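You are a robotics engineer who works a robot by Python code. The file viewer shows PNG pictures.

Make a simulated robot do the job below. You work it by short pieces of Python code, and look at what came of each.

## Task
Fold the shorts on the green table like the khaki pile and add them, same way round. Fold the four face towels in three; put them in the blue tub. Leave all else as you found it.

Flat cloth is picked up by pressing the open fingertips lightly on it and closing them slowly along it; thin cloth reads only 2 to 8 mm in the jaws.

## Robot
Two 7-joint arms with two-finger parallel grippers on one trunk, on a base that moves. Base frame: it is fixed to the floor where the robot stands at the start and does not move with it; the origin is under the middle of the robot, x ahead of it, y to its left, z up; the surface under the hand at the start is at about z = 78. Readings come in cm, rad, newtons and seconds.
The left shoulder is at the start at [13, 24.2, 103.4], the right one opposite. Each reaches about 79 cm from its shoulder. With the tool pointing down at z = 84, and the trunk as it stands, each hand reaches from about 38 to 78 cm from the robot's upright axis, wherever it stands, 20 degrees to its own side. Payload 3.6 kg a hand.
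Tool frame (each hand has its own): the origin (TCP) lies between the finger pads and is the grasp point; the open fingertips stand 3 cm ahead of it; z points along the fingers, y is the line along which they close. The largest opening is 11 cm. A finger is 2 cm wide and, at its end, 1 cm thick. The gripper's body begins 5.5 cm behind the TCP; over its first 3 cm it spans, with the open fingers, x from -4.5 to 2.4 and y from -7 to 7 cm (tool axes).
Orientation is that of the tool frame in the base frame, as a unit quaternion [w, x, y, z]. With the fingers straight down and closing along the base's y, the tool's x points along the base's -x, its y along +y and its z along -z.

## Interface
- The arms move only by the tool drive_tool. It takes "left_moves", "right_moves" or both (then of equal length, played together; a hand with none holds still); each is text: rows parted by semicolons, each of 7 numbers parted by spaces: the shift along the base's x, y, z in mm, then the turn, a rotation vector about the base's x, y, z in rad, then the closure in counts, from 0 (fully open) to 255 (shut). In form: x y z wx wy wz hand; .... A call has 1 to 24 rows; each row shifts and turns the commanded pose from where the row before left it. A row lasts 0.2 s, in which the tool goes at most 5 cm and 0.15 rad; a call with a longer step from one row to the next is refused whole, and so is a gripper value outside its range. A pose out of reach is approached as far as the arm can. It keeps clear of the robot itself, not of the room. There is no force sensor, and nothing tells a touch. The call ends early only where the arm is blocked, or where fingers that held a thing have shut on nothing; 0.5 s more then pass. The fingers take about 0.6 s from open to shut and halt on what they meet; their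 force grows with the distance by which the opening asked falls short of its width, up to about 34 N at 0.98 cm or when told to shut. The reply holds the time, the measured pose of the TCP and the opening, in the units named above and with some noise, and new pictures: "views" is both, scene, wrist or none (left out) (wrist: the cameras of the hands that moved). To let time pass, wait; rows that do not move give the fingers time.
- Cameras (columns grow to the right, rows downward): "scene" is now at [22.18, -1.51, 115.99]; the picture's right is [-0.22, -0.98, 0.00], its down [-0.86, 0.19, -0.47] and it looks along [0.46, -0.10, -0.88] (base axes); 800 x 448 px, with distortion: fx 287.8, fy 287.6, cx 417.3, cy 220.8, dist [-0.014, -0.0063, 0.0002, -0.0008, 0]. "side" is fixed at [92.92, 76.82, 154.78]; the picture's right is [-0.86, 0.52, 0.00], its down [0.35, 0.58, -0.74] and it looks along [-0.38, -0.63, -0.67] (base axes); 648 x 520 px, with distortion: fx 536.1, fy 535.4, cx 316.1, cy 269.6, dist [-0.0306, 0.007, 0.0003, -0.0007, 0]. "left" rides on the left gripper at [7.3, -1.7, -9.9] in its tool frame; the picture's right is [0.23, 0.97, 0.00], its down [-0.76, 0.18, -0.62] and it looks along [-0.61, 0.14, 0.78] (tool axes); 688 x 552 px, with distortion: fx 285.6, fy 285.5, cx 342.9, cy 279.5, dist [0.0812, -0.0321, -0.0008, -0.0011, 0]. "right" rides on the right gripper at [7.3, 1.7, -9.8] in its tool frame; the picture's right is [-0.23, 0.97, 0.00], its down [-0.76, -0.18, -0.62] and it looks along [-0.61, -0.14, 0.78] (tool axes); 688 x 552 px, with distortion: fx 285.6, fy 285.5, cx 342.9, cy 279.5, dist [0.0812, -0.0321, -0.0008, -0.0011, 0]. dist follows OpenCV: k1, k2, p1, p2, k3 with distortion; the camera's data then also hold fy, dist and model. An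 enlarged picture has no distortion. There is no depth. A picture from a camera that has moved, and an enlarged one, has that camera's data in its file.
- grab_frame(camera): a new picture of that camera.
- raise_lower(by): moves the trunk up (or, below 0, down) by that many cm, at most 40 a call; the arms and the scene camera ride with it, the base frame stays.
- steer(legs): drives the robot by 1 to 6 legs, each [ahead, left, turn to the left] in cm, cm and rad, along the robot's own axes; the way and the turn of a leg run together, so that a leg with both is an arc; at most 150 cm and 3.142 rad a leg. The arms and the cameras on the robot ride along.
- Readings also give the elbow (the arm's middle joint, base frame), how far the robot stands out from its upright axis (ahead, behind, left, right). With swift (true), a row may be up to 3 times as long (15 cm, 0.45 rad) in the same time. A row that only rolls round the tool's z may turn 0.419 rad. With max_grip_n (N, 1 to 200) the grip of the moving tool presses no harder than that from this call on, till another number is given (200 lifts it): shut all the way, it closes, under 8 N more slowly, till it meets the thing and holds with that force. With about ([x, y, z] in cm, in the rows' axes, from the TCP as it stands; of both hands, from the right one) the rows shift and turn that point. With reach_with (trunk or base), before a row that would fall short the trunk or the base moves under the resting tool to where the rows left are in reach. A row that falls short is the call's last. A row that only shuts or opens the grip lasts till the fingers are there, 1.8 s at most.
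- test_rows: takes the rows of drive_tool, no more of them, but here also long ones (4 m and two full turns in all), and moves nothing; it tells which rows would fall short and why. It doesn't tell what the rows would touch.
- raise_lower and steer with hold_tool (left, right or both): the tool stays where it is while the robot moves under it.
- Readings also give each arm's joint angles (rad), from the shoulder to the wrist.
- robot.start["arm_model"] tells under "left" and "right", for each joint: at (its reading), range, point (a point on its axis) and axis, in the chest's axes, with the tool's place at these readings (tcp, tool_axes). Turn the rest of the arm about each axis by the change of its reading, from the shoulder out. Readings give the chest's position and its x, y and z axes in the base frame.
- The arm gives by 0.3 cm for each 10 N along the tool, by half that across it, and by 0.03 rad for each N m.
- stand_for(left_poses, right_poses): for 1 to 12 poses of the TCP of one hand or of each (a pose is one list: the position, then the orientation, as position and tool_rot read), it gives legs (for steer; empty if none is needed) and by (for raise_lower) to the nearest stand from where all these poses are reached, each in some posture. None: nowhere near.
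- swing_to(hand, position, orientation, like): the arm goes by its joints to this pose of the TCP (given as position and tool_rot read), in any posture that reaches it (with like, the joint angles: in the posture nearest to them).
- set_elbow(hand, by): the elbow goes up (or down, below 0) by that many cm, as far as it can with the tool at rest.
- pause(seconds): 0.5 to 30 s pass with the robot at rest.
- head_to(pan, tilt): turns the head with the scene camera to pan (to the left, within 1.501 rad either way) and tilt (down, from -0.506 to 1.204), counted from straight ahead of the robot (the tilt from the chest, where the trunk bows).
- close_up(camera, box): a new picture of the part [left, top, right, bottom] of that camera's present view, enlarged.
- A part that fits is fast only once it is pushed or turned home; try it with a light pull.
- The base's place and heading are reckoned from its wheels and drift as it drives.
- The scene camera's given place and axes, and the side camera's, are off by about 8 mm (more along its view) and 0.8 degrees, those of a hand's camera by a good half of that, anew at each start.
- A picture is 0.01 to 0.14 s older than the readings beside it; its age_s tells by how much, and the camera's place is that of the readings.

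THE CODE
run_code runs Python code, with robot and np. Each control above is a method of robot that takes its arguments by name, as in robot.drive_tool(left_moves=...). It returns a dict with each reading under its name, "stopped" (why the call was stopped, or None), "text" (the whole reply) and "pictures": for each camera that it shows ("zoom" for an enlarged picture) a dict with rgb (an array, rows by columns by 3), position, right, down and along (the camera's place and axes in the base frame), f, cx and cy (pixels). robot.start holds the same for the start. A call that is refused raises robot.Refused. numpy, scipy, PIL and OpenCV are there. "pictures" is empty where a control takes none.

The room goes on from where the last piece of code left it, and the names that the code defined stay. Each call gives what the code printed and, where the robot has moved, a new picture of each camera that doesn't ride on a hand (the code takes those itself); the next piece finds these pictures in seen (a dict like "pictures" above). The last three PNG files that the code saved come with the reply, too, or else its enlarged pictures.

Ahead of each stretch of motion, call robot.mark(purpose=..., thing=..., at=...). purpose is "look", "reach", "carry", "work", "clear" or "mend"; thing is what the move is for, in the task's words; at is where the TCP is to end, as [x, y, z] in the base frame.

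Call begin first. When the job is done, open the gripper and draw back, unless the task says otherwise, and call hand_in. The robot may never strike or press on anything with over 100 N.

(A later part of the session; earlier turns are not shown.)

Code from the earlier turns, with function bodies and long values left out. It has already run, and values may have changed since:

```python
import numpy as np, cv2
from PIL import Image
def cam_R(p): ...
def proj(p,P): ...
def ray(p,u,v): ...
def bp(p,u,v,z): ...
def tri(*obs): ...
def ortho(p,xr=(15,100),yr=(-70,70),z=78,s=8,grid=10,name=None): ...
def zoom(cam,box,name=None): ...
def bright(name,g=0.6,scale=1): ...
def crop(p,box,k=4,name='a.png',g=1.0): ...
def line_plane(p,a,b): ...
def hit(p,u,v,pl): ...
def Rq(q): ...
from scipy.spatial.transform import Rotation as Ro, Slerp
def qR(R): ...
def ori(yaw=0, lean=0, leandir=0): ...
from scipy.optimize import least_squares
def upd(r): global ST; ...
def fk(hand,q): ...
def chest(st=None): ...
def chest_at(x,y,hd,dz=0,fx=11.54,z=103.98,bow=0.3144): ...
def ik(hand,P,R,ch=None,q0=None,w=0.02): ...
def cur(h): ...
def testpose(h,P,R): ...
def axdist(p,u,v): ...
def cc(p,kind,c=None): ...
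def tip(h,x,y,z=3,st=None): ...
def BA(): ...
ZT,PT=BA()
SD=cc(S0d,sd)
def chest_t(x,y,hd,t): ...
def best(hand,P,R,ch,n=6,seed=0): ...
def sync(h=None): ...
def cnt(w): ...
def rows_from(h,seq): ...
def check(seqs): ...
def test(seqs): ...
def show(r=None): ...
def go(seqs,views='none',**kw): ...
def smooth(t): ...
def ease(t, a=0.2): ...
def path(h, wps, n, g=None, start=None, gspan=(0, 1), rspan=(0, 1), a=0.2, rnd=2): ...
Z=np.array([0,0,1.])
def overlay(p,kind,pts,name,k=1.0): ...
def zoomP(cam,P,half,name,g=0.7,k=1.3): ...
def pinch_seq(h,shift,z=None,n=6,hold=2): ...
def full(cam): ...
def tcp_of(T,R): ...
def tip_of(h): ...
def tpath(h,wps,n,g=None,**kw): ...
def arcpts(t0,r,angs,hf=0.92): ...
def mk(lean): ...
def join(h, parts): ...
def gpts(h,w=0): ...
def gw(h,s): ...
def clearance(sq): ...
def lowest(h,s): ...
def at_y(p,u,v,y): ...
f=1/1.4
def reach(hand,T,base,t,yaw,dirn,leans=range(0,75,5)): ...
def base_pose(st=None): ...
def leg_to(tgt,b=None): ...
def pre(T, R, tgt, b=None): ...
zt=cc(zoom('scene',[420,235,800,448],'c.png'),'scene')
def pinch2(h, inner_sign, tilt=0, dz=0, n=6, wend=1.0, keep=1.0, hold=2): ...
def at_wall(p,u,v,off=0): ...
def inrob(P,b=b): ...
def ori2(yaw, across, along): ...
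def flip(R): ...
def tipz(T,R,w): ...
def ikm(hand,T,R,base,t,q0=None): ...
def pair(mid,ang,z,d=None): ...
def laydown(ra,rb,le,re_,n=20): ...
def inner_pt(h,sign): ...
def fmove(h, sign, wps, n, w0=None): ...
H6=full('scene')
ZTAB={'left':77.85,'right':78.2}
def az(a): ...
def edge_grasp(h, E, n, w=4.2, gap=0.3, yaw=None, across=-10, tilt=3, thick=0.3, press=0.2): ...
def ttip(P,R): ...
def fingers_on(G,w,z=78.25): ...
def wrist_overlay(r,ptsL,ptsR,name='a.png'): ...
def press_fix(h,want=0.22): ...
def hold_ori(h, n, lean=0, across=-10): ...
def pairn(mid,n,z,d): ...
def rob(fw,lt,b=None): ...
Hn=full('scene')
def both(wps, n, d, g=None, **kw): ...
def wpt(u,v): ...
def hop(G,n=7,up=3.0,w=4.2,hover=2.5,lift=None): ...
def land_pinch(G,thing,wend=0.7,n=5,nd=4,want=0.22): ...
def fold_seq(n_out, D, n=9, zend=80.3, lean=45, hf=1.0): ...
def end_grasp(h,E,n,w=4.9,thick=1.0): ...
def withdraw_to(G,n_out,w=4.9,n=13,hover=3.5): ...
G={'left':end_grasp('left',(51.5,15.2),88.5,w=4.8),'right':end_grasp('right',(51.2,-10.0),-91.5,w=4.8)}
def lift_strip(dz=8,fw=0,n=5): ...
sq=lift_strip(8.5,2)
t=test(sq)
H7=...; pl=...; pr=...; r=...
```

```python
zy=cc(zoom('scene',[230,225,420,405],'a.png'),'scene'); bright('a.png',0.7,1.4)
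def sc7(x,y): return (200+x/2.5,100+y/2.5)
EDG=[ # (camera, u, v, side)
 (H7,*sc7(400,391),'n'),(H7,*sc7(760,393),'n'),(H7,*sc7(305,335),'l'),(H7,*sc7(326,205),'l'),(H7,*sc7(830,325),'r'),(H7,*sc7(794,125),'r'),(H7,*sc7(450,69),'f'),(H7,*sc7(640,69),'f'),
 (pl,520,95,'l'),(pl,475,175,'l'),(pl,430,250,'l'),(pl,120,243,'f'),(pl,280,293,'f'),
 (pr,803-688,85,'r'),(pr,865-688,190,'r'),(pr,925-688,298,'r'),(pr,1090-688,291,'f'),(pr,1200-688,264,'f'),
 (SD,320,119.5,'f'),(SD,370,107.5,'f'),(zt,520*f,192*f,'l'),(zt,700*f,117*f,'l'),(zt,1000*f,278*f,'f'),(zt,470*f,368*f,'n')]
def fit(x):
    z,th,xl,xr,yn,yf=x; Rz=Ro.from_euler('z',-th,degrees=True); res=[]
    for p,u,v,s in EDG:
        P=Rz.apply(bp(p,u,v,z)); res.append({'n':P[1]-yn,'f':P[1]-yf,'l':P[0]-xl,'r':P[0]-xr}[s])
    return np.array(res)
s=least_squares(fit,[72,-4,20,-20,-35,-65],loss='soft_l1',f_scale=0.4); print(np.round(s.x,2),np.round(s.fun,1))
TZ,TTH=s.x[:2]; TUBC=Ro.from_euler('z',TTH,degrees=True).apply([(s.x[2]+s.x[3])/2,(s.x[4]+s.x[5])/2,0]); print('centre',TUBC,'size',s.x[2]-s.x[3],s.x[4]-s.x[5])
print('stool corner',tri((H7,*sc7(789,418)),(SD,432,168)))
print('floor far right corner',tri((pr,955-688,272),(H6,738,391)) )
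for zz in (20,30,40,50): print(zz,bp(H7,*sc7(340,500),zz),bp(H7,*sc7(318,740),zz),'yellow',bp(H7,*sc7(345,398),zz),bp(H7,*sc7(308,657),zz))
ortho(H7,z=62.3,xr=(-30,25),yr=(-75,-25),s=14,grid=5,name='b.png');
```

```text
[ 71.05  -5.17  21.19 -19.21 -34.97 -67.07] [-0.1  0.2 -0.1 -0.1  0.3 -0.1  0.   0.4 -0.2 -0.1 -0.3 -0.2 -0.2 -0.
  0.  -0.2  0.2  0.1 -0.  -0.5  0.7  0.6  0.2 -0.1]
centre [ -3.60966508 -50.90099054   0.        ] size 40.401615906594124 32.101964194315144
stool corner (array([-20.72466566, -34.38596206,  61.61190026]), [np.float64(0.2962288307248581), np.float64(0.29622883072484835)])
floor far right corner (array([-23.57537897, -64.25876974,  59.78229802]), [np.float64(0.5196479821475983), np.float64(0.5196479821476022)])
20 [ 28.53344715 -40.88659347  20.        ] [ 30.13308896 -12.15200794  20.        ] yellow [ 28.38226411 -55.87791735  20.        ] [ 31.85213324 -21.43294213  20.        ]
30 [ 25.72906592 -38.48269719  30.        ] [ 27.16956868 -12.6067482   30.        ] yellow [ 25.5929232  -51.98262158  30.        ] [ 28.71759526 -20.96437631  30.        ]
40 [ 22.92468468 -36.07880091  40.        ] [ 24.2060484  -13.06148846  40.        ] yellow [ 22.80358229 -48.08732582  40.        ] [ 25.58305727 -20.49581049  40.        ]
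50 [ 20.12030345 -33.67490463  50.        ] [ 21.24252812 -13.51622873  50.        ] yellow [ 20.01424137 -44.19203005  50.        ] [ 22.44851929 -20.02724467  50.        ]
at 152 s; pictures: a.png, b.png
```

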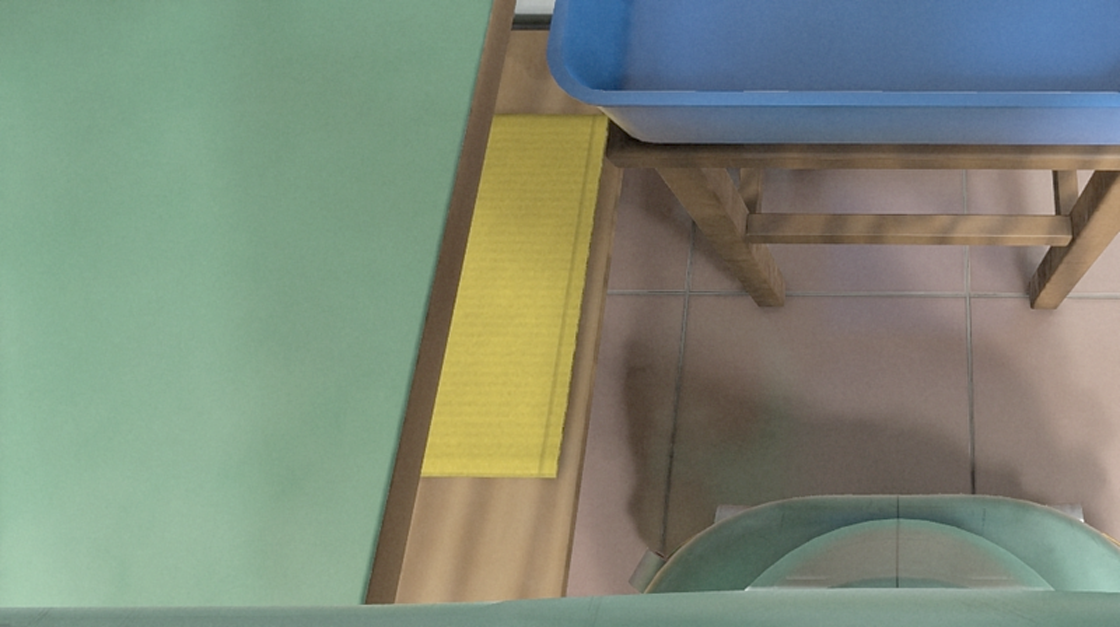

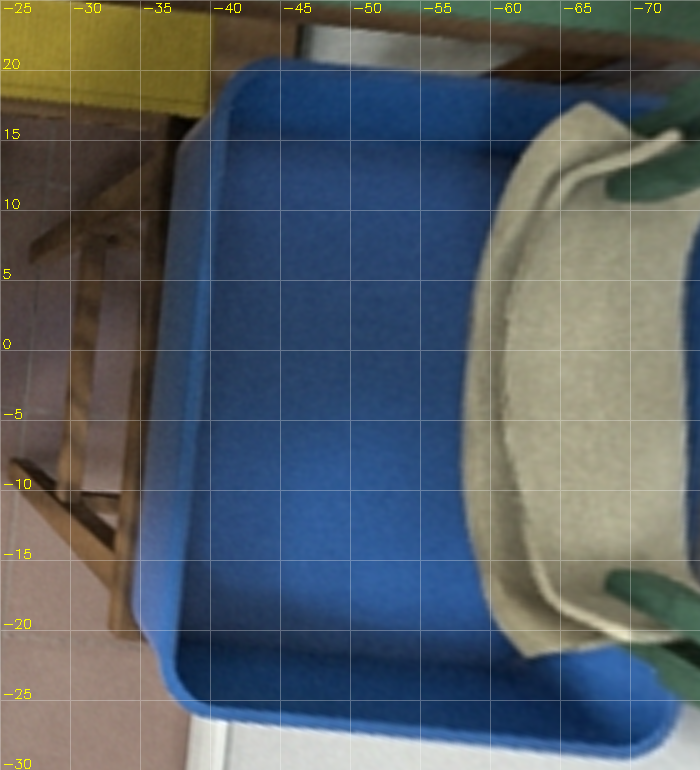

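```python
def tub_seq(row,ztip,C=None,th=None,n=11,tilt=4,stretch=0.0):
    C=TUBC if C is None else C; th=TTH if th is None else th
    d=np.linalg.norm((tip_of('left')-tip_of('right'))[:2])+stretch; c=C+az(th-90)*row; out={}
    for h,sg in (('left',1),('right',-1)):
        T=c+az(th)*sg*d/2; T[2]=ztip+(ZTAB[h]-77.85); t0=tip_of(h)
        R=ori2(th-90,0,-sg*tilt)
        out[h]=tpath(h,[(np.r_[T[:2],80.0],None),(T,R)],n,rspan=(0,.6))
    return out
sq=tub_seq(5.6,63.5); t=test(sq); print(t,clearance(sq))
if 'every' in t:
    robot.mark(purpose="carry", thing="cream face towel", at=list(sq['left'][-1][0]))
    r=go(sq,'wrist'); wrist_overlay(r,[],[]); zsc=zoomP('scene',[-4,-54,64],120,'c.png',0.8)
```

```text
every row is in reach [7.6, 7.4, 7.1, 6.9, 6.6, 6.4, 6.2, 6.2, 6.2, 6.2, 6.3]
left [4.83, -57.29, 66.6] err [-0.04  0.    0.11] 0.007 w 0.77 q [ 1.65  0.09 -2.19  0.94 -1.54  1.06 -2.64]
right [-13.09, -55.63, 66.89] err [0.01 0.04 0.05] 0.005 w 0.7 q [ 1.67  0.17 -2.19  1.01 -1.56  1.05 -2.64]
t 154.2 stopped None base [2.69, 3.07, -1.662] chest [1.59, -5.84, 109.01]
at 156 s; pictures: scene, side, a.png, c.png
```

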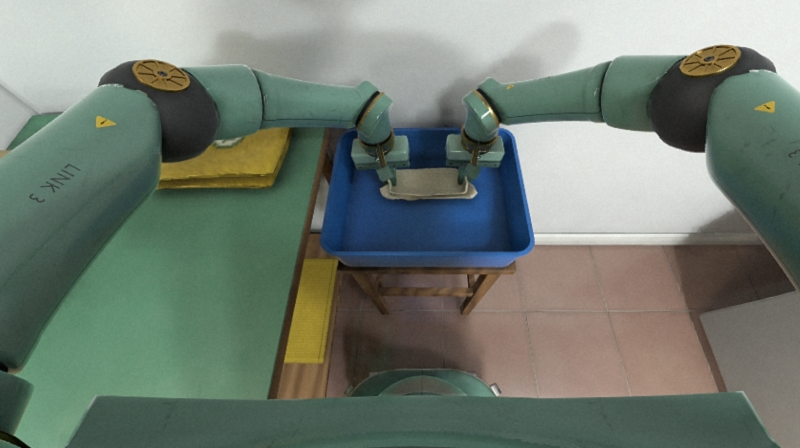

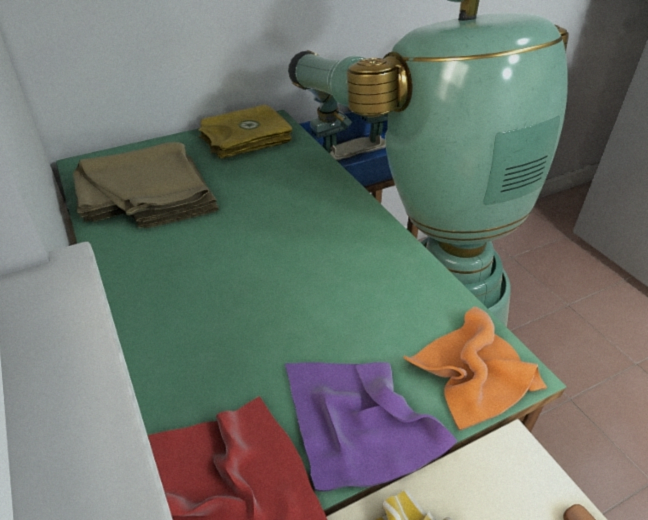

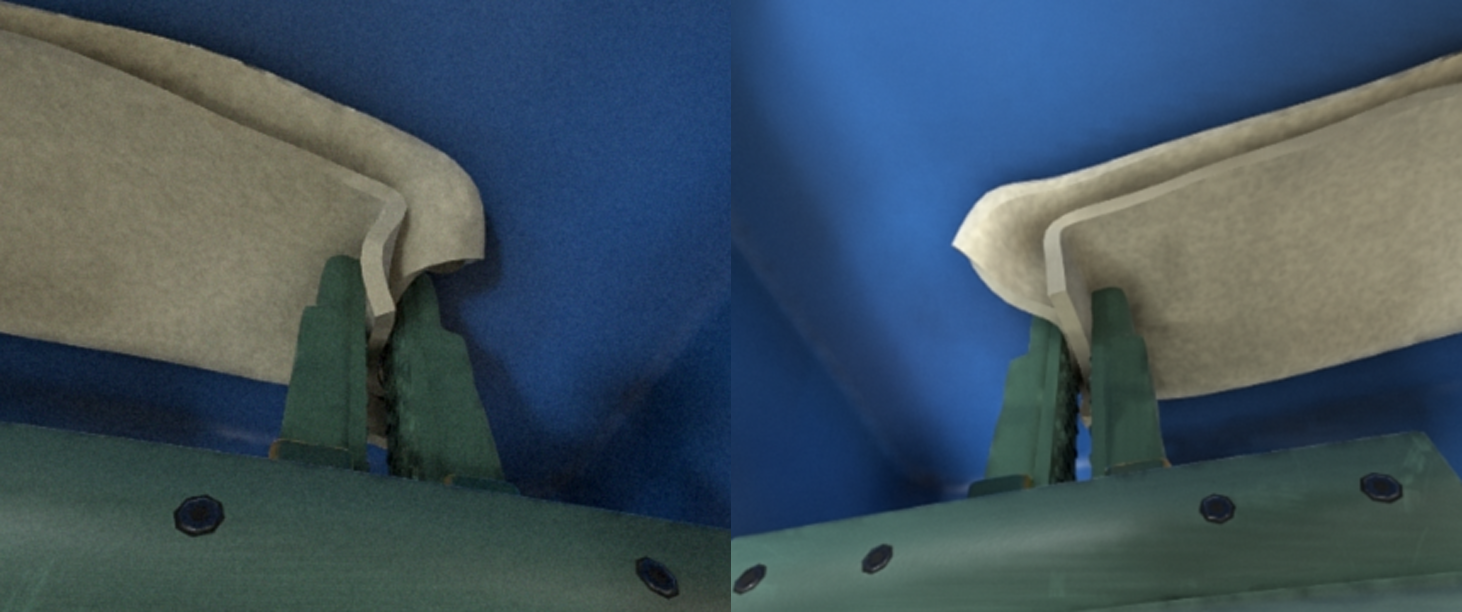

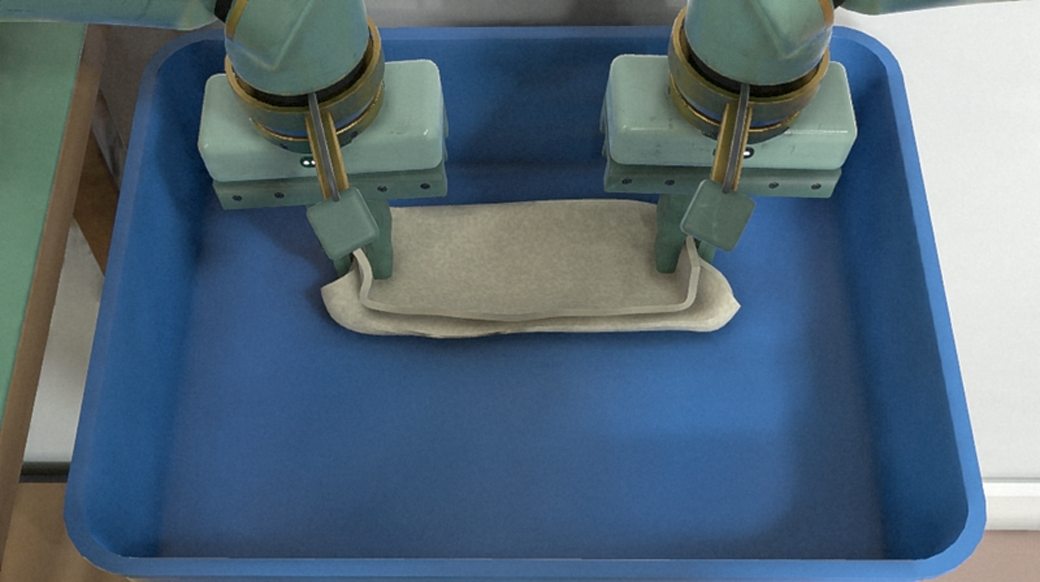

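```python
sq={'left':fmove('left',-1,[(inner_pt('left',-1),None,5.0)],[4]),'right':fmove('right',1,[(inner_pt('right',1),None,5.0)],[4])}
robot.mark(purpose="clear", thing="cream face towel", at=list(sq['left'][-1][0]))
r=go(sq,'wrist'); zsc=zoomP('scene',[-4,-54,64],120,'c.png',0.8)
zl3=cc(zoom('side',[140,300,560,520],None),'side')
za=cc(zoom('side',[270,290,570,520],'b.png'),'side'); bright('b.png',0.8,1.7)
a=ortho(za,z=78.3,xr=(24,98),yr=(18,58),s=14,grid=5); b_=ortho(Hn,z=78.3,xr=(24,98),yr=(18,58),s=14,grid=5)
Image.fromarray(np.hstack([a,b_])).save('a.png')
```

```text
left [6.95, -57.49, 66.38] err [-0.02 -0.01  0.03] 0.007 w 5.04 q [ 1.65  0.14 -2.19  0.97 -1.53  1.05 -2.68]
right [-15.19, -55.48, 66.74] err [ 0.04 -0.01  0.05] 0.001 w 5.0 q [ 1.67  0.22 -2.19  1.04 -1.56  1.04 -2.66]
t 157.9 stopped None base [2.69, 3.07, -1.662] chest [1.57, -5.87, 108.99]
at 158 s; pictures: scene, side, c.png, b.png, a.png
```

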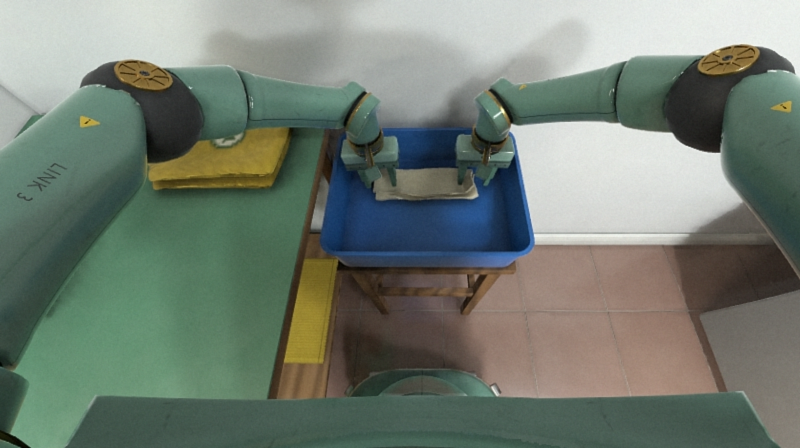

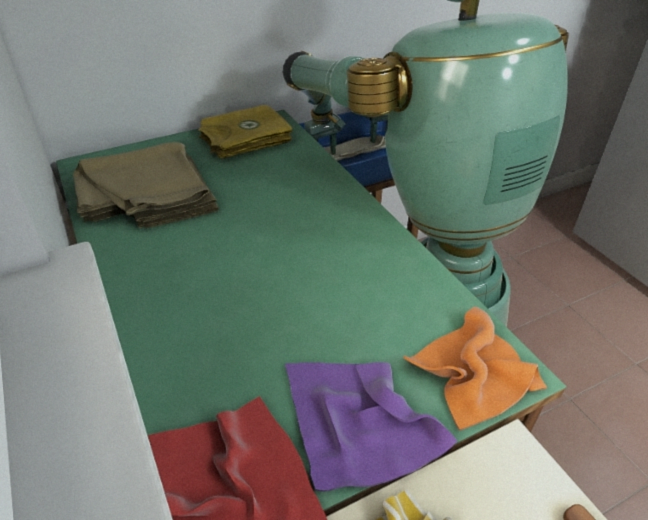

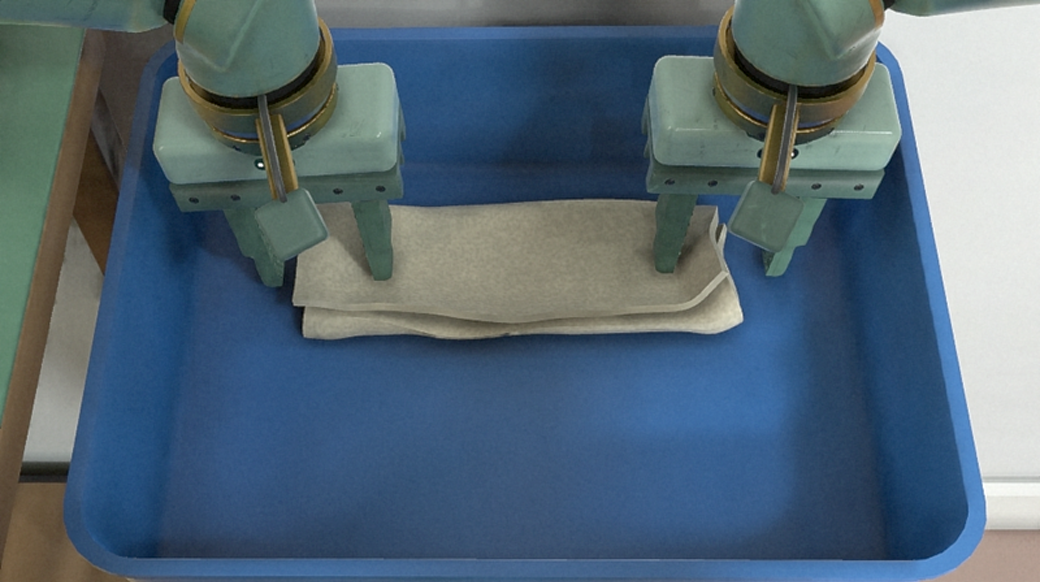

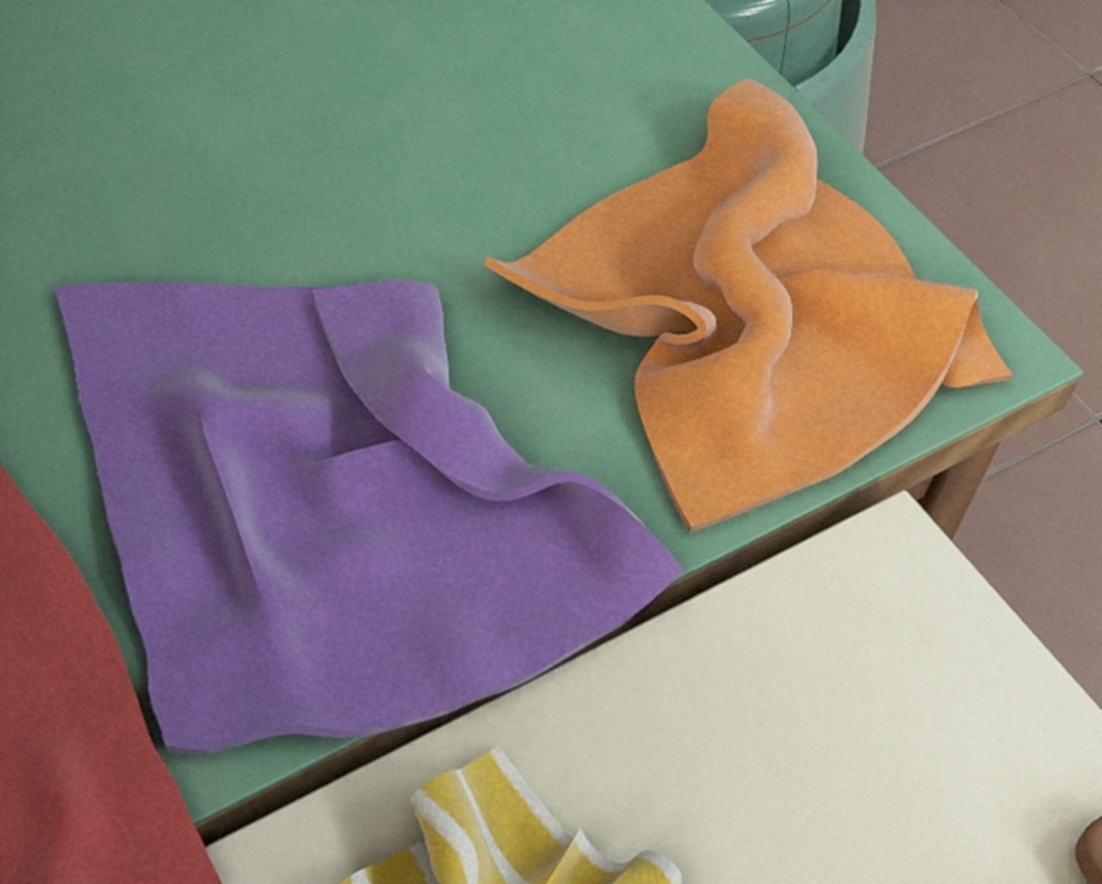

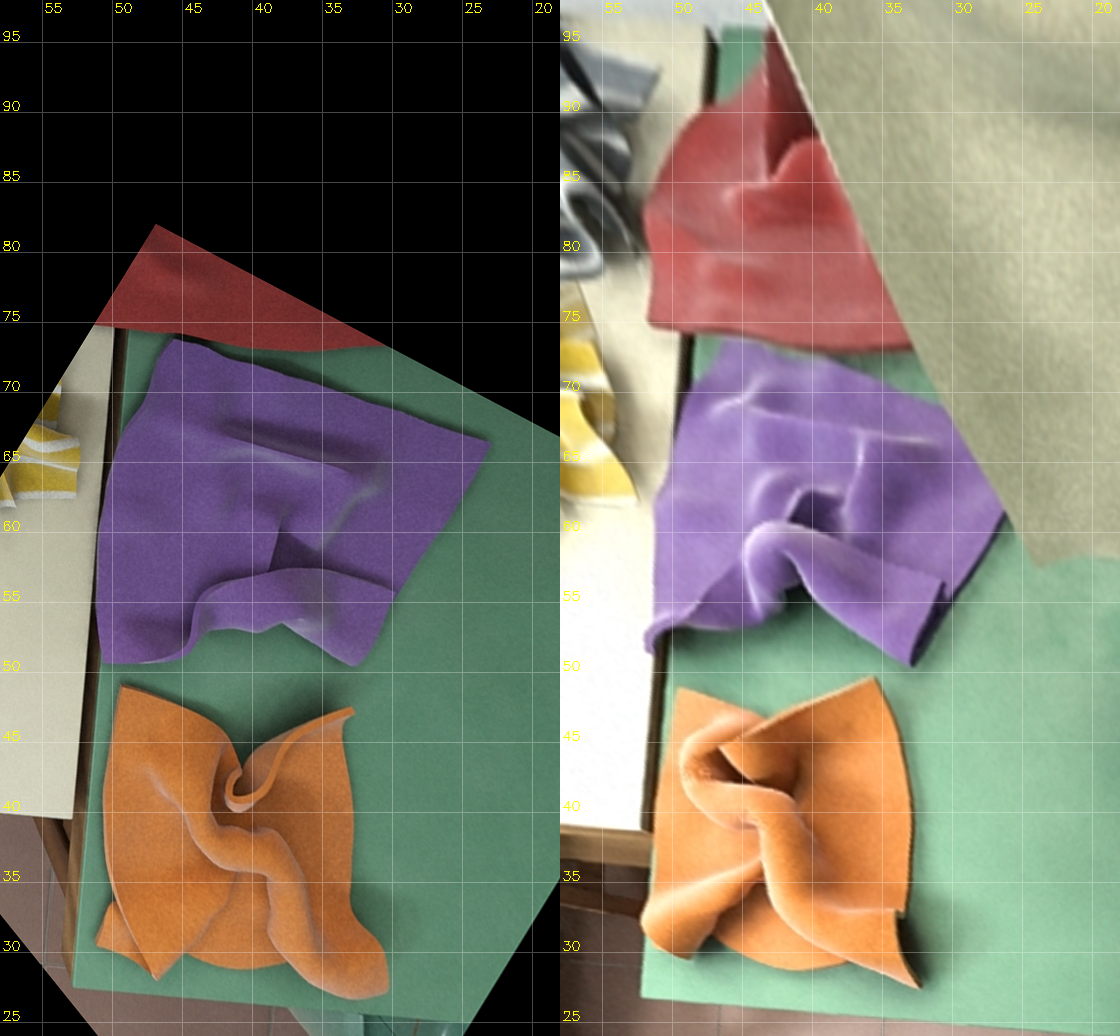

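```python
b=base_pose(); tl=tip_of('left'); tr=tip_of('right')
def out_pose(h,fw,lt,z,n_rel=0): return np.r_[rob(fw,lt),z], hold_ori(h,base_pose()[2]+n_rel,0)
PL,RL_=out_pose('left',53,16,88,-14); PR,RR_=out_pose('right',51,-5,88,-14)
pp=np.array([-14.6,-55.5,0]); Rv=ori2(TTH-90,0,0)
Rr=join('right',[lambda h:tpath(h,[(tr+[0.3,0,3.3],Rv)],3,a=0),lambda h:tpath(h,[(pp+67.2*Z,None)],2,255,a=0),lambda h:tpath(h,[(pp+[-0.3,0,63.6],None)],4)])
L=join('left',[lambda h:tpath(h,[(tl+[-0.5,0,7],None)],9)])
sq={'left':L,'right':Rr}; t=test(sq); print(t,min(clearance(sq)))
if 'every' in t:
    robot.mark(purpose="work", thing="cream face towel", at=list(Rr[-1][0]))
    r=go(sq)
    sq={'left':tpath('left',[(tip_of('left')+[0,0,9],None),(PL,RL_)],15,cnt(4.2),rspan=(.2,1)),
        'right':tpath('right',[(tip_of('right')+[0.3,0,13],None),(PR,RR_)],15,cnt(4.2),rspan=(.28,1),gspan=(.3,1))}
    t=test(sq); print(t,clearance(sq))
    if 'every' in t and min(clearance(sq))>1.5:
        robot.mark(purpose="clear", thing="cream face towel", at=list(sq['right'][-1][0]))
        r=go(sq); zsc=zoomP('scene',[-4,-54,64],120,'c.png',0.8)
```

```text
every row is in reach 9.2
left [6.39, -57.49, 73.36] err [-0.08 -0.01  0.01] 0.007 w 5.0 q [ 1.84  0.19 -2.22  1.15 -1.5   1.11 -2.62]
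right [-14.83, -55.52, 66.71] err [ 0.07 -0.02  0.11] 0.003 w 0.0 q [ 1.68  0.17 -2.23  1.01 -1.59  1.09 -2.63]
t 160.3 stopped None base [2.69, 3.07, -1.662] chest [1.58, -5.86, 108.98]
Traceback (most recent call last):
  File "code74", line 14, in <module>
    t=test(sq); print(t,clearance(sq))
  File "code12", line 21, in test
    check(seqs)
    ~~~~~^^^^^^
  File "code12", line 19, in check
    assert mx<=5.0 and mw<=0.15,(h,mx,mw)
           ^^^^^^^^^^^^^^^^^^^^
AssertionError: ('right', np.float64(2.3822442097922876), 0.16816101397252875)
at 160 s; pictures: scene, side
```

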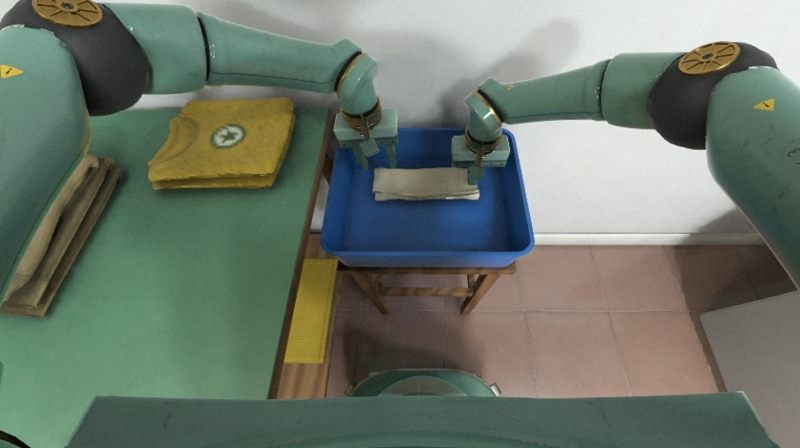

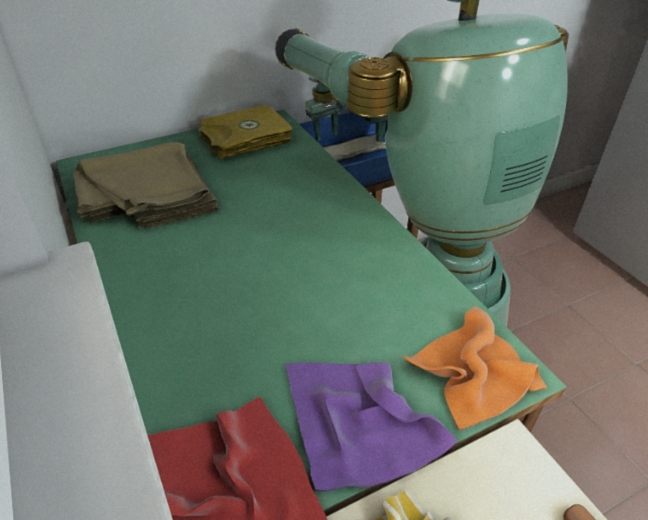

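```python
sq={'left':tpath('left',[(tip_of('left')+[0,0,9],None),(PL,RL_)],17,cnt(4.2),rspan=(.15,1)),
    'right':tpath('right',[(tip_of('right')+[0.3,0,13],None),(PR,RR_)],17,cnt(4.2),rspan=(.25,1),gspan=(.3,1))}
t=test(sq); print(t,clearance(sq))
if 'every' in t and min(clearance(sq))>1.5:
    robot.mark(purpose="clear", thing="cream face towel", at=list(sq['right'][-1][0]))
    r=go(sq); zsc=zoomP('scene',[-4,-54,64],120,'c.png',0.8)
    if not r['stopped']:
        BP=np.array([3.4,19.0,-1.0])
        robot.mark(purpose="reach", thing="purple face towel", at=[56,34,91])
        r=upd(robot.steer(legs=[leg_to(BP)])); sync(); show(); print(base_pose())
        Hn=full('scene'); SDn=full('side')
        print('table corner',bp(Hn,*proj(Hn,PT['F'][None])[0],77.84),proj(Hn,PT['F'][None]))
        a=ortho(Hn,z=78.3,xr=(22,98),yr=(-10,60),s=12,grid=5,name='a.png')
```

```text
every row is in reach [9.4, 9.3, 9.2, 9.0, 8.8, 8.8, 8.4, 7.1, 6.0, 5.1, 4.4, 4.0, 3.9, 4.0, 4.2, 4.7, 5.3]
left [14.55, -50.9, 90.93] err [-0.02  0.03 -0.02] 0.003 w 4.13 q [ 2.31  0.61 -2.21  1.76 -1.42  1.27 -1.29]
right [-7.12, -46.8, 90.94] err [ 0.05  0.02 -0.01] 0.002 w 4.2 q [ 2.24  0.38 -2.05  1.8  -1.56  1.2  -0.39]
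t 164.2 stopped None base [2.69, 3.07, -1.662] chest [1.59, -5.87, 109.02]
left [55.99, 35.28, 90.91] err [0. 0. 0.] 0.0 w 4.13 q [ 2.31  0.61 -2.21  1.75 -1.42  1.27 -1.29]
right [53.7, 13.38, 90.88] err [0. 0. 0.] 0.0 w 4.2 q [ 2.24  0.38 -2.05  1.8  -1.56  1.2  -0.4 ]
t 168.6 stopped None base [3.08, 18.32, 0.002] chest [12.17, 18.59, 109.02]
[ 2.84280619e+00  1.88718654e+01 -1.14591557e-02]
table corner [27.11770331 52.92174396 77.84      ] [[179.65046448 337.19657077]]
at 169 s; pictures: scene, side, c.png, a.png
```

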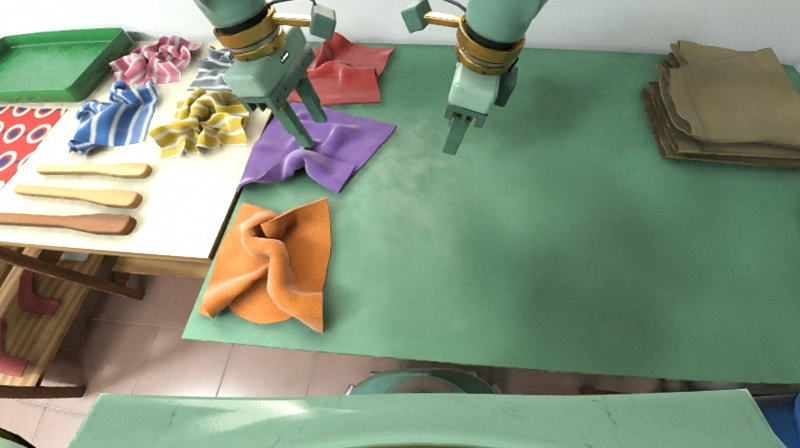

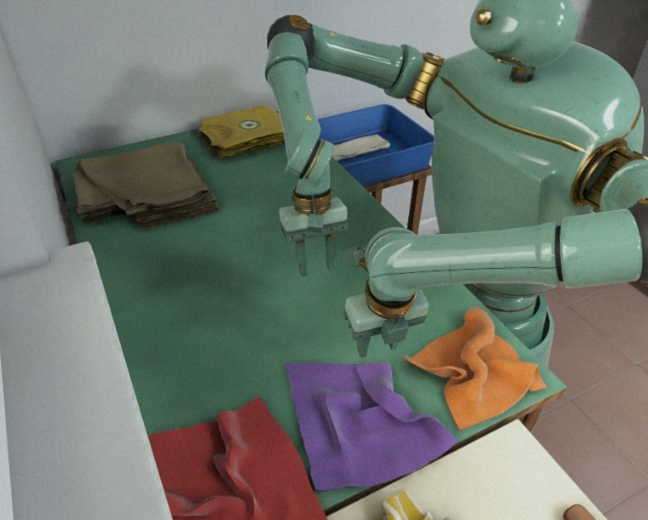

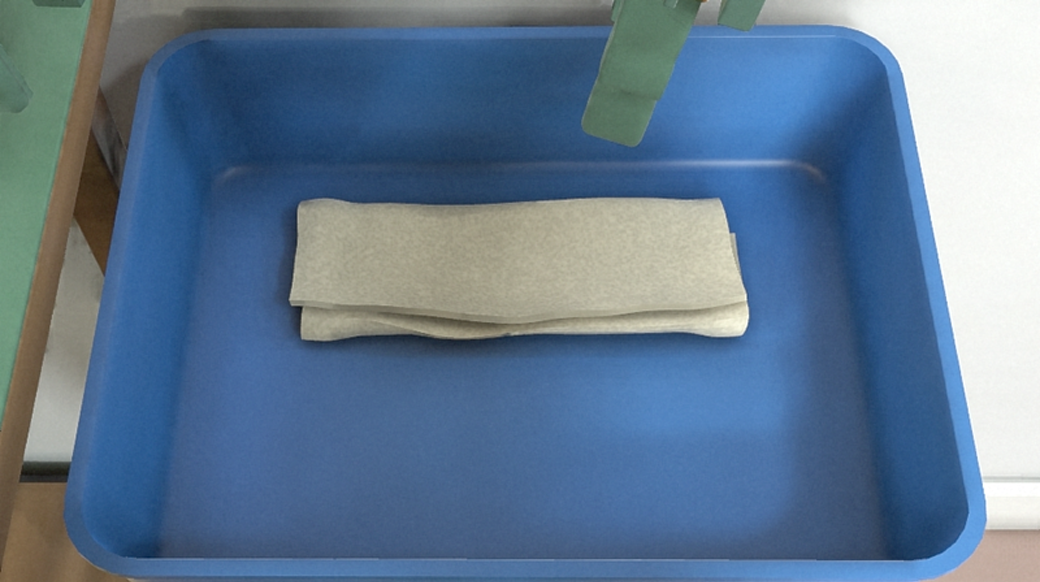

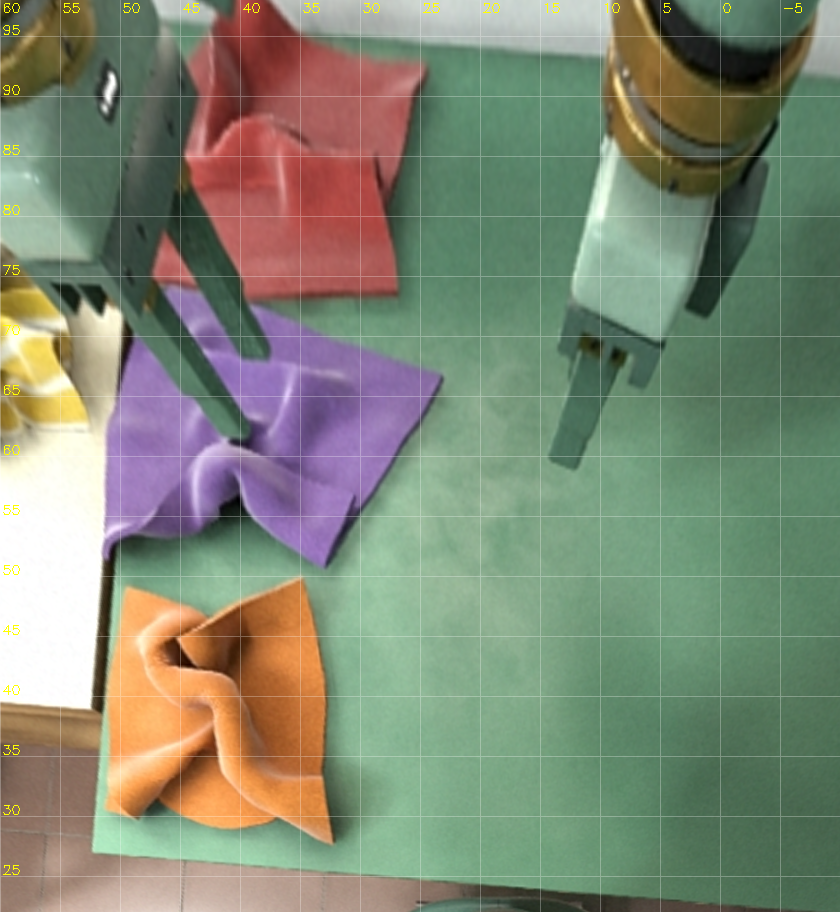

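```python
G={'left':edge_grasp('left',(73.0,42.9),-18,w=4.0,gap=-0.5,tilt=1),'right':edge_grasp('right',(67.3,25.55),-24,w=4.2)}
def approach(G,n=9,hover=3.0,w=None,up=3):
    sq={}
    for h in G:
        t1=ttip(G[h][0],G[h][1]); t0=tip_of(h); ww=w[h] if isinstance(w,dict) else w
        sq[h]=tpath(h,[(t1+(hover+up)*Z+0.12*np.r_[(t0-t1)[:2],0],None),(t1+hover*Z,G[h][1])],n,cnt(ww))
    return sq
sq=approach(G,8,3.2,{'left':4.0,'right':4.2}); t=test(sq); print(t,clearance(sq))
if 'every' in t and min(clearance(sq))>1.5:
    robot.mark(purpose="reach", thing="purple face towel", at=list(G['left'][0]))
    r=go(sq,'wrist'); wrist_overlay(r,fingers_on(G['left'],4.0),fingers_on(G['right'],4.2))
```

```text
every row is in reach [5.0, 4.6, 4.2, 3.8, 3.3, 3.0, 2.7, 2.7]
left [70.76, 44.14, 84.17] err [-0.07 -0.01 -0.06] 0.006 w 4.13 q [ 1.92  0.35 -2.2   0.7  -1.32  1.56 -2.16]
right [65.54, 25.76, 84.54] err [-0.04  0.02  0.04] 0.003 w 4.2 q [ 1.88 -0.2  -2.03  0.69 -1.44  1.4  -0.74]
t 170.7 stopped None base [3.08, 18.32, 0.002] chest [12.15, 18.64, 109.02]
at 171 s; pictures: scene, side, a.png
```

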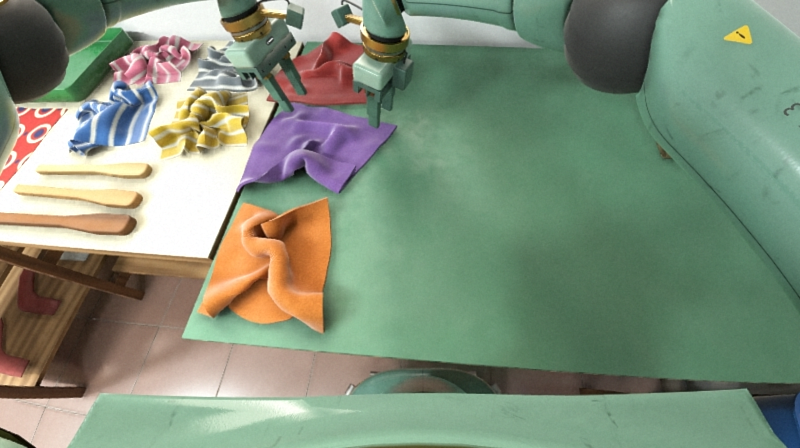

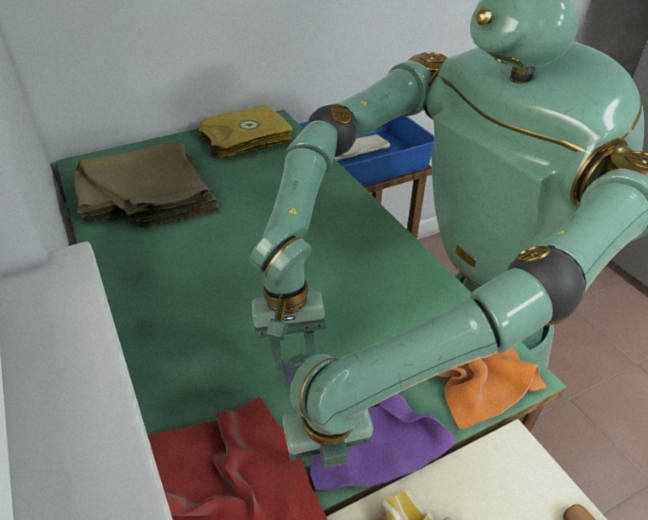

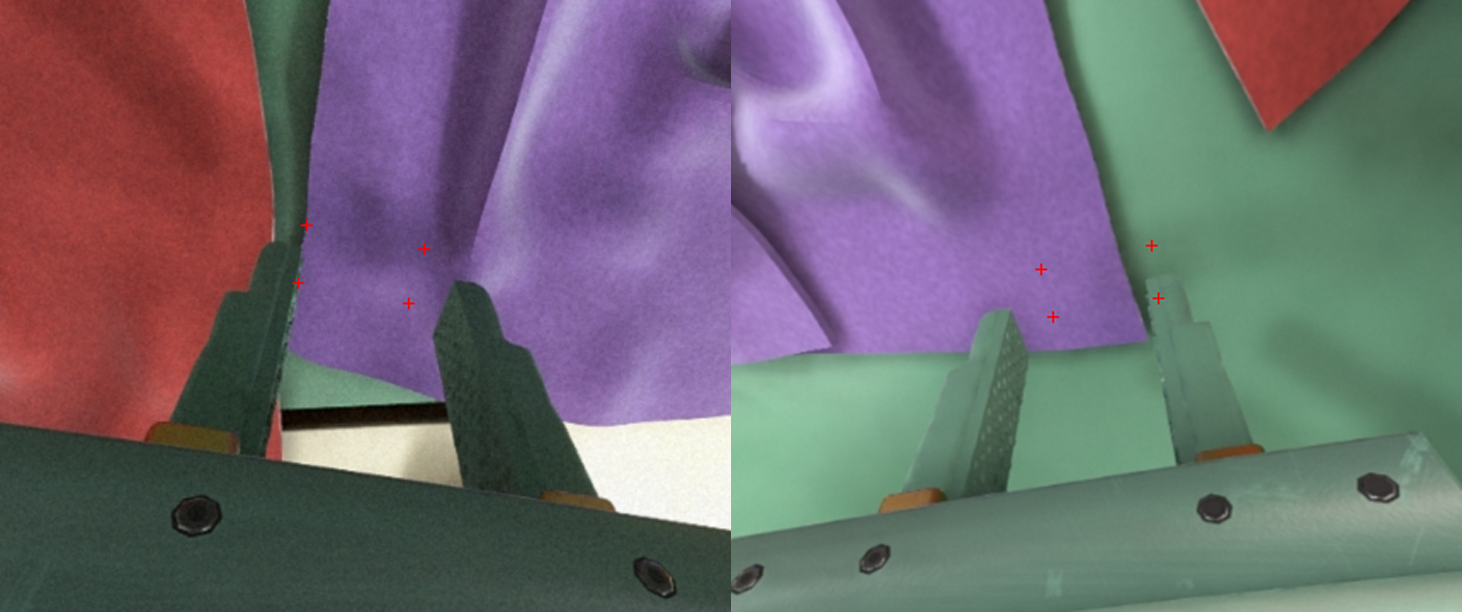

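```python
G={'left':edge_grasp('left',(72.95,43.3),-18,w=4.1,gap=-0.5,tilt=2),'right':edge_grasp('right',(66.95,25.55),-24,w=4.2)}
r=land_pinch(G,'')
wrist_overlay(r,[],[]); print(tip_of('left'),tip_of('right'),np.linalg.norm(tip_of('left')-tip_of('right')))
```

```text
left [70.81, 44.52, 81.5] err [ 0.03 -0.03  0.51] 0.006 w 4.09 q [ 1.84  0.31 -2.19  0.58 -1.31  1.58 -2.22]
right [65.18, 25.75, 81.57] err [-0.05  0.01  0.27] 0.002 w 4.2 q [ 1.82 -0.21 -2.04  0.68 -1.46  1.34 -0.73]
t 171.8 stopped None base [3.08, 18.32, 0.002] chest [12.03, 18.6, 109.06]
left [69.23, 45.05, 81.5] err [ 0.02 -0.01  0.19] 0.007 w 0.59 q [ 1.89  0.4  -2.19  0.78 -1.33  1.5  -2.12]
right [63.66, 26.41, 81.64] err [ 0.02 -0.05  0.25] 0.005 w 0.63 q [ 1.85 -0.18 -2.04  0.82 -1.47  1.29 -0.62]
t 178.3 stopped None base [3.08, 18.32, 0.002] chest [12.12, 18.6, 109.02]
[68.95533089 44.59794667 78.35496067] [63.70647543 26.99411018 78.43775159] 18.3698774433748
at 178 s; pictures: scene, side, a.png
```

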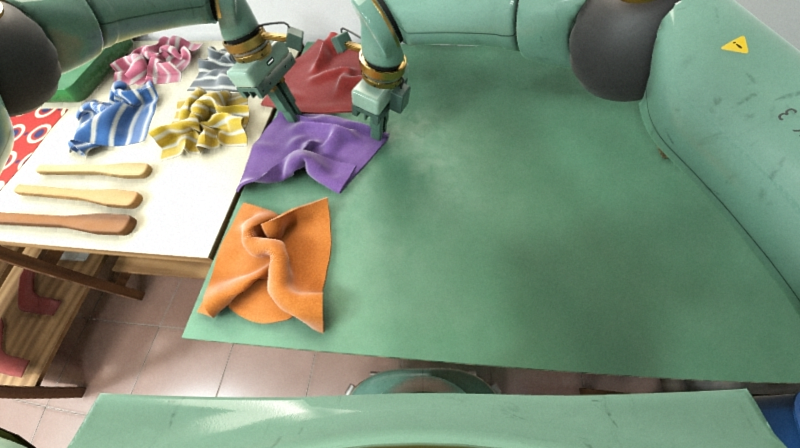

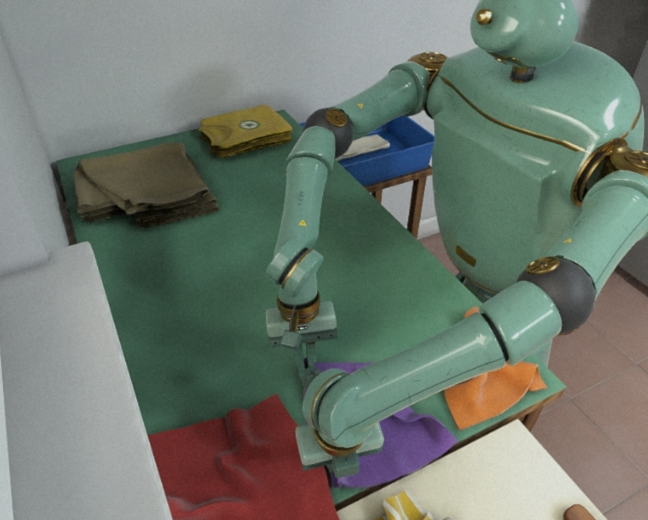

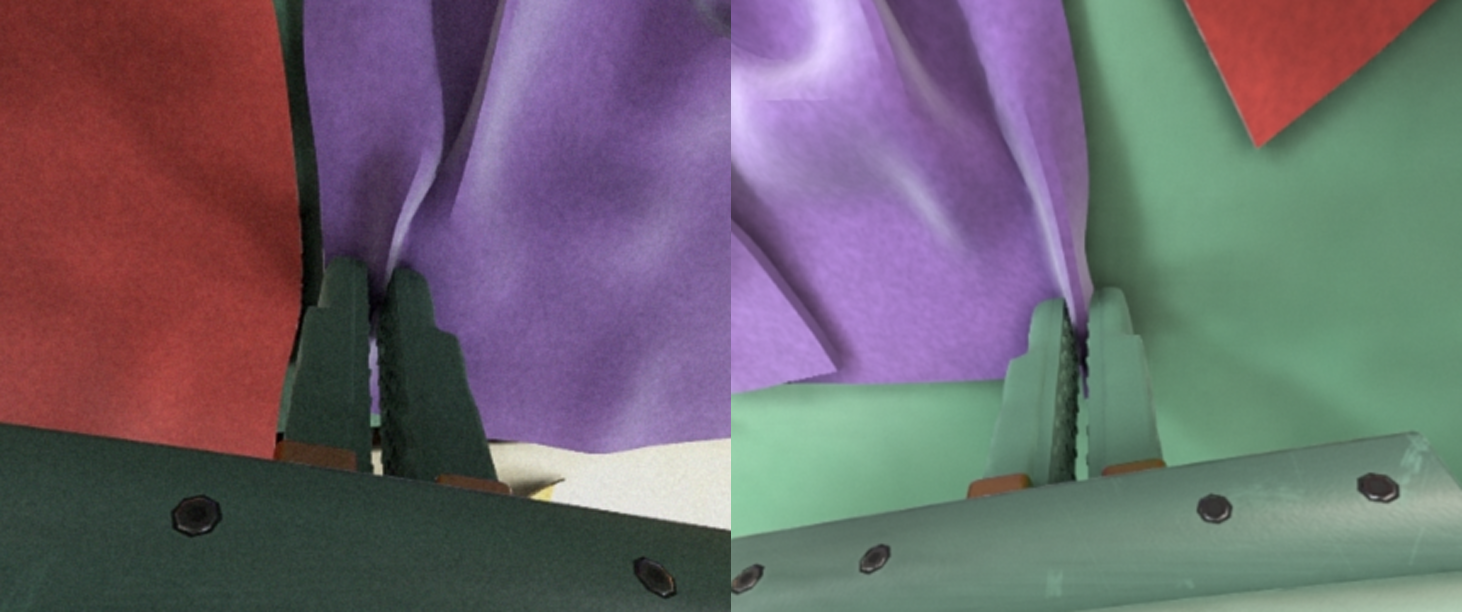

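```python
WC=np.array([55.,11.,0]); N0=-2.0
def wpt(u,v): return (WC+az(N0)*u+az(N0+90)*v)[:2]
tl=tip_of('left'); tr=tip_of('right'); m0=(tl+tr)[:2]/2; DT=19.3
w1=pairn(m0+[-1,-0.5],-17,85,18.8); w2=pairn(m0+[-3,-6],-13,99,DT); w3=pairn(wpt(11,3),N0,103.5,DT)
sq={h:tpath(h,[(w1[i],None),(w2[i],None),(w3[i],hold_ori(h,N0,15))],14) for i,h in enumerate(('left','right'))}
t=test(sq); print(t,clearance(sq))
if 'every' in t and min(clearance(sq))>1.5:
    robot.mark(purpose="carry", thing="purple face towel", at=list(sq['left'][-1][0]))
    r=go(sq); zs=zoomP('side',(tip_of('left')+tip_of('right'))/2-10*Z,110,'b.png',0.9)
```

```text
every row is in reach [3.0, 3.1, 3.2, 3.4, 3.6, 3.8, 3.9, 4.0, 4.0, 3.9, 3.8, 3.8, 3.8, 3.8]
left [65.6, 23.71, 106.41] err [-0.09 -0.1   0.06] 0.009 w 0.56 q [ 2.4   0.25 -2.    1.27 -1.44  1.43 -1.15]
right [64.83, 3.63, 106.42] err [-0.15  0.15  0.07] 0.006 w 0.42 q [ 2.44  0.51 -2.02  1.44 -1.52  1.45 -1.17]
t 181.6 stopped None base [3.08, 18.32, 0.002] chest [12.17, 18.62, 109.05]
at 183 s; pictures: scene, side, b.png
```

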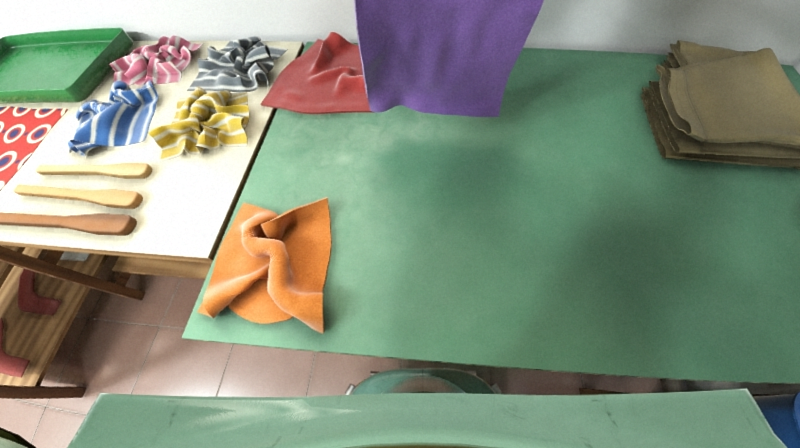

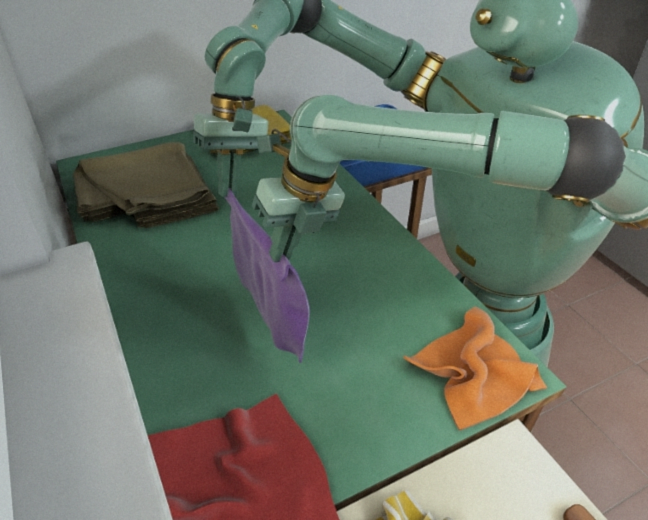

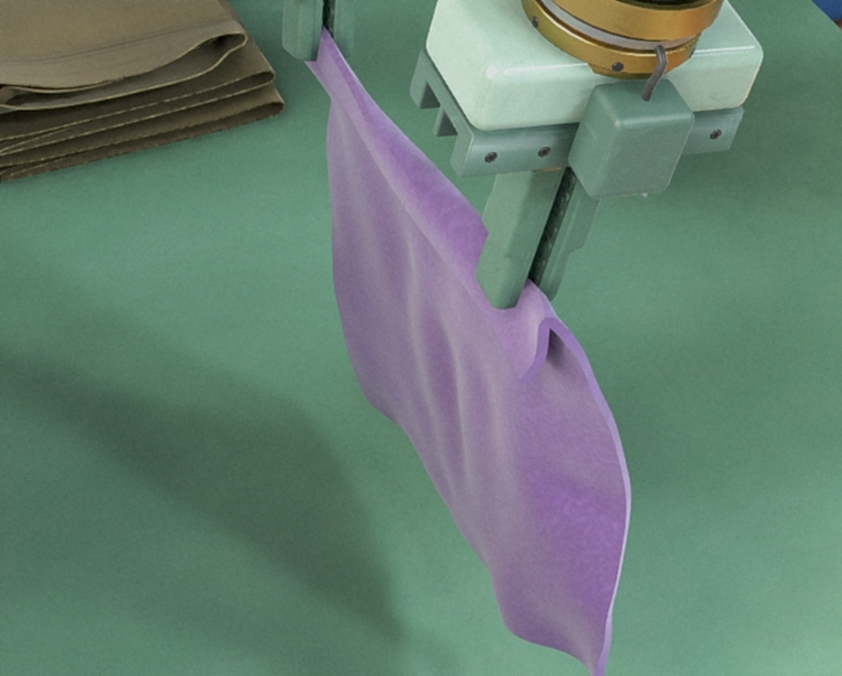

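```python
def lay(DT,zt=100.5):
    for l0 in (18,24,30):
        sq=both([(17.5,-1,zt,l0),(10.5,-1,zt-4.3,None),(4.5,-1,90,None),(-2.5,-1,83.5,None),(-9.5,-1,80.6,10)],16,DT,a=0.15)
        t=test(sq)
        if 'every' in t: return sq,t
    return sq,t
sq,t=lay(DT); print(t,min(clearance(sq)))
if 'every' in t:
    robot.mark(purpose="work", thing="purple face towel", at=list(sq['left'][-1][0]))
    r=go(sq,'wrist')
    zs=zoomP('side',WC+79*Z,110,'b.png',0.7)
    zsc=zoomP('scene',WC+79*Z,150,None); ortho(zsc,z=78.25,xr=(38,74),yr=(-10,32),s=20,grid=2,name='c.png'); print(tip_of('left'),tip_of('right'))
```

```text
every row is in reach 3.8
left [45.25, 20.33, 83.62] err [-0.06 -0.18  0.11] 0.015 w 0.56 q [ 2.19  0.24 -2.17  2.13 -2.04  0.96  0.05]
right [44.57, 0.38, 83.96] err [-0.03  0.19  0.1 ] 0.011 w 0.42 q [ 2.13  0.92 -2.17  2.38 -2.2   1.17 -0.37]
t 188.8 stopped None base [3.09, 18.32, 0.002] chest [12.11, 18.61, 109.11]
[45.80766779 19.97627587 80.6       ] [45.1341075   0.68803291 80.95      ]
at 189 s; pictures: scene, side, b.png, c.png
```

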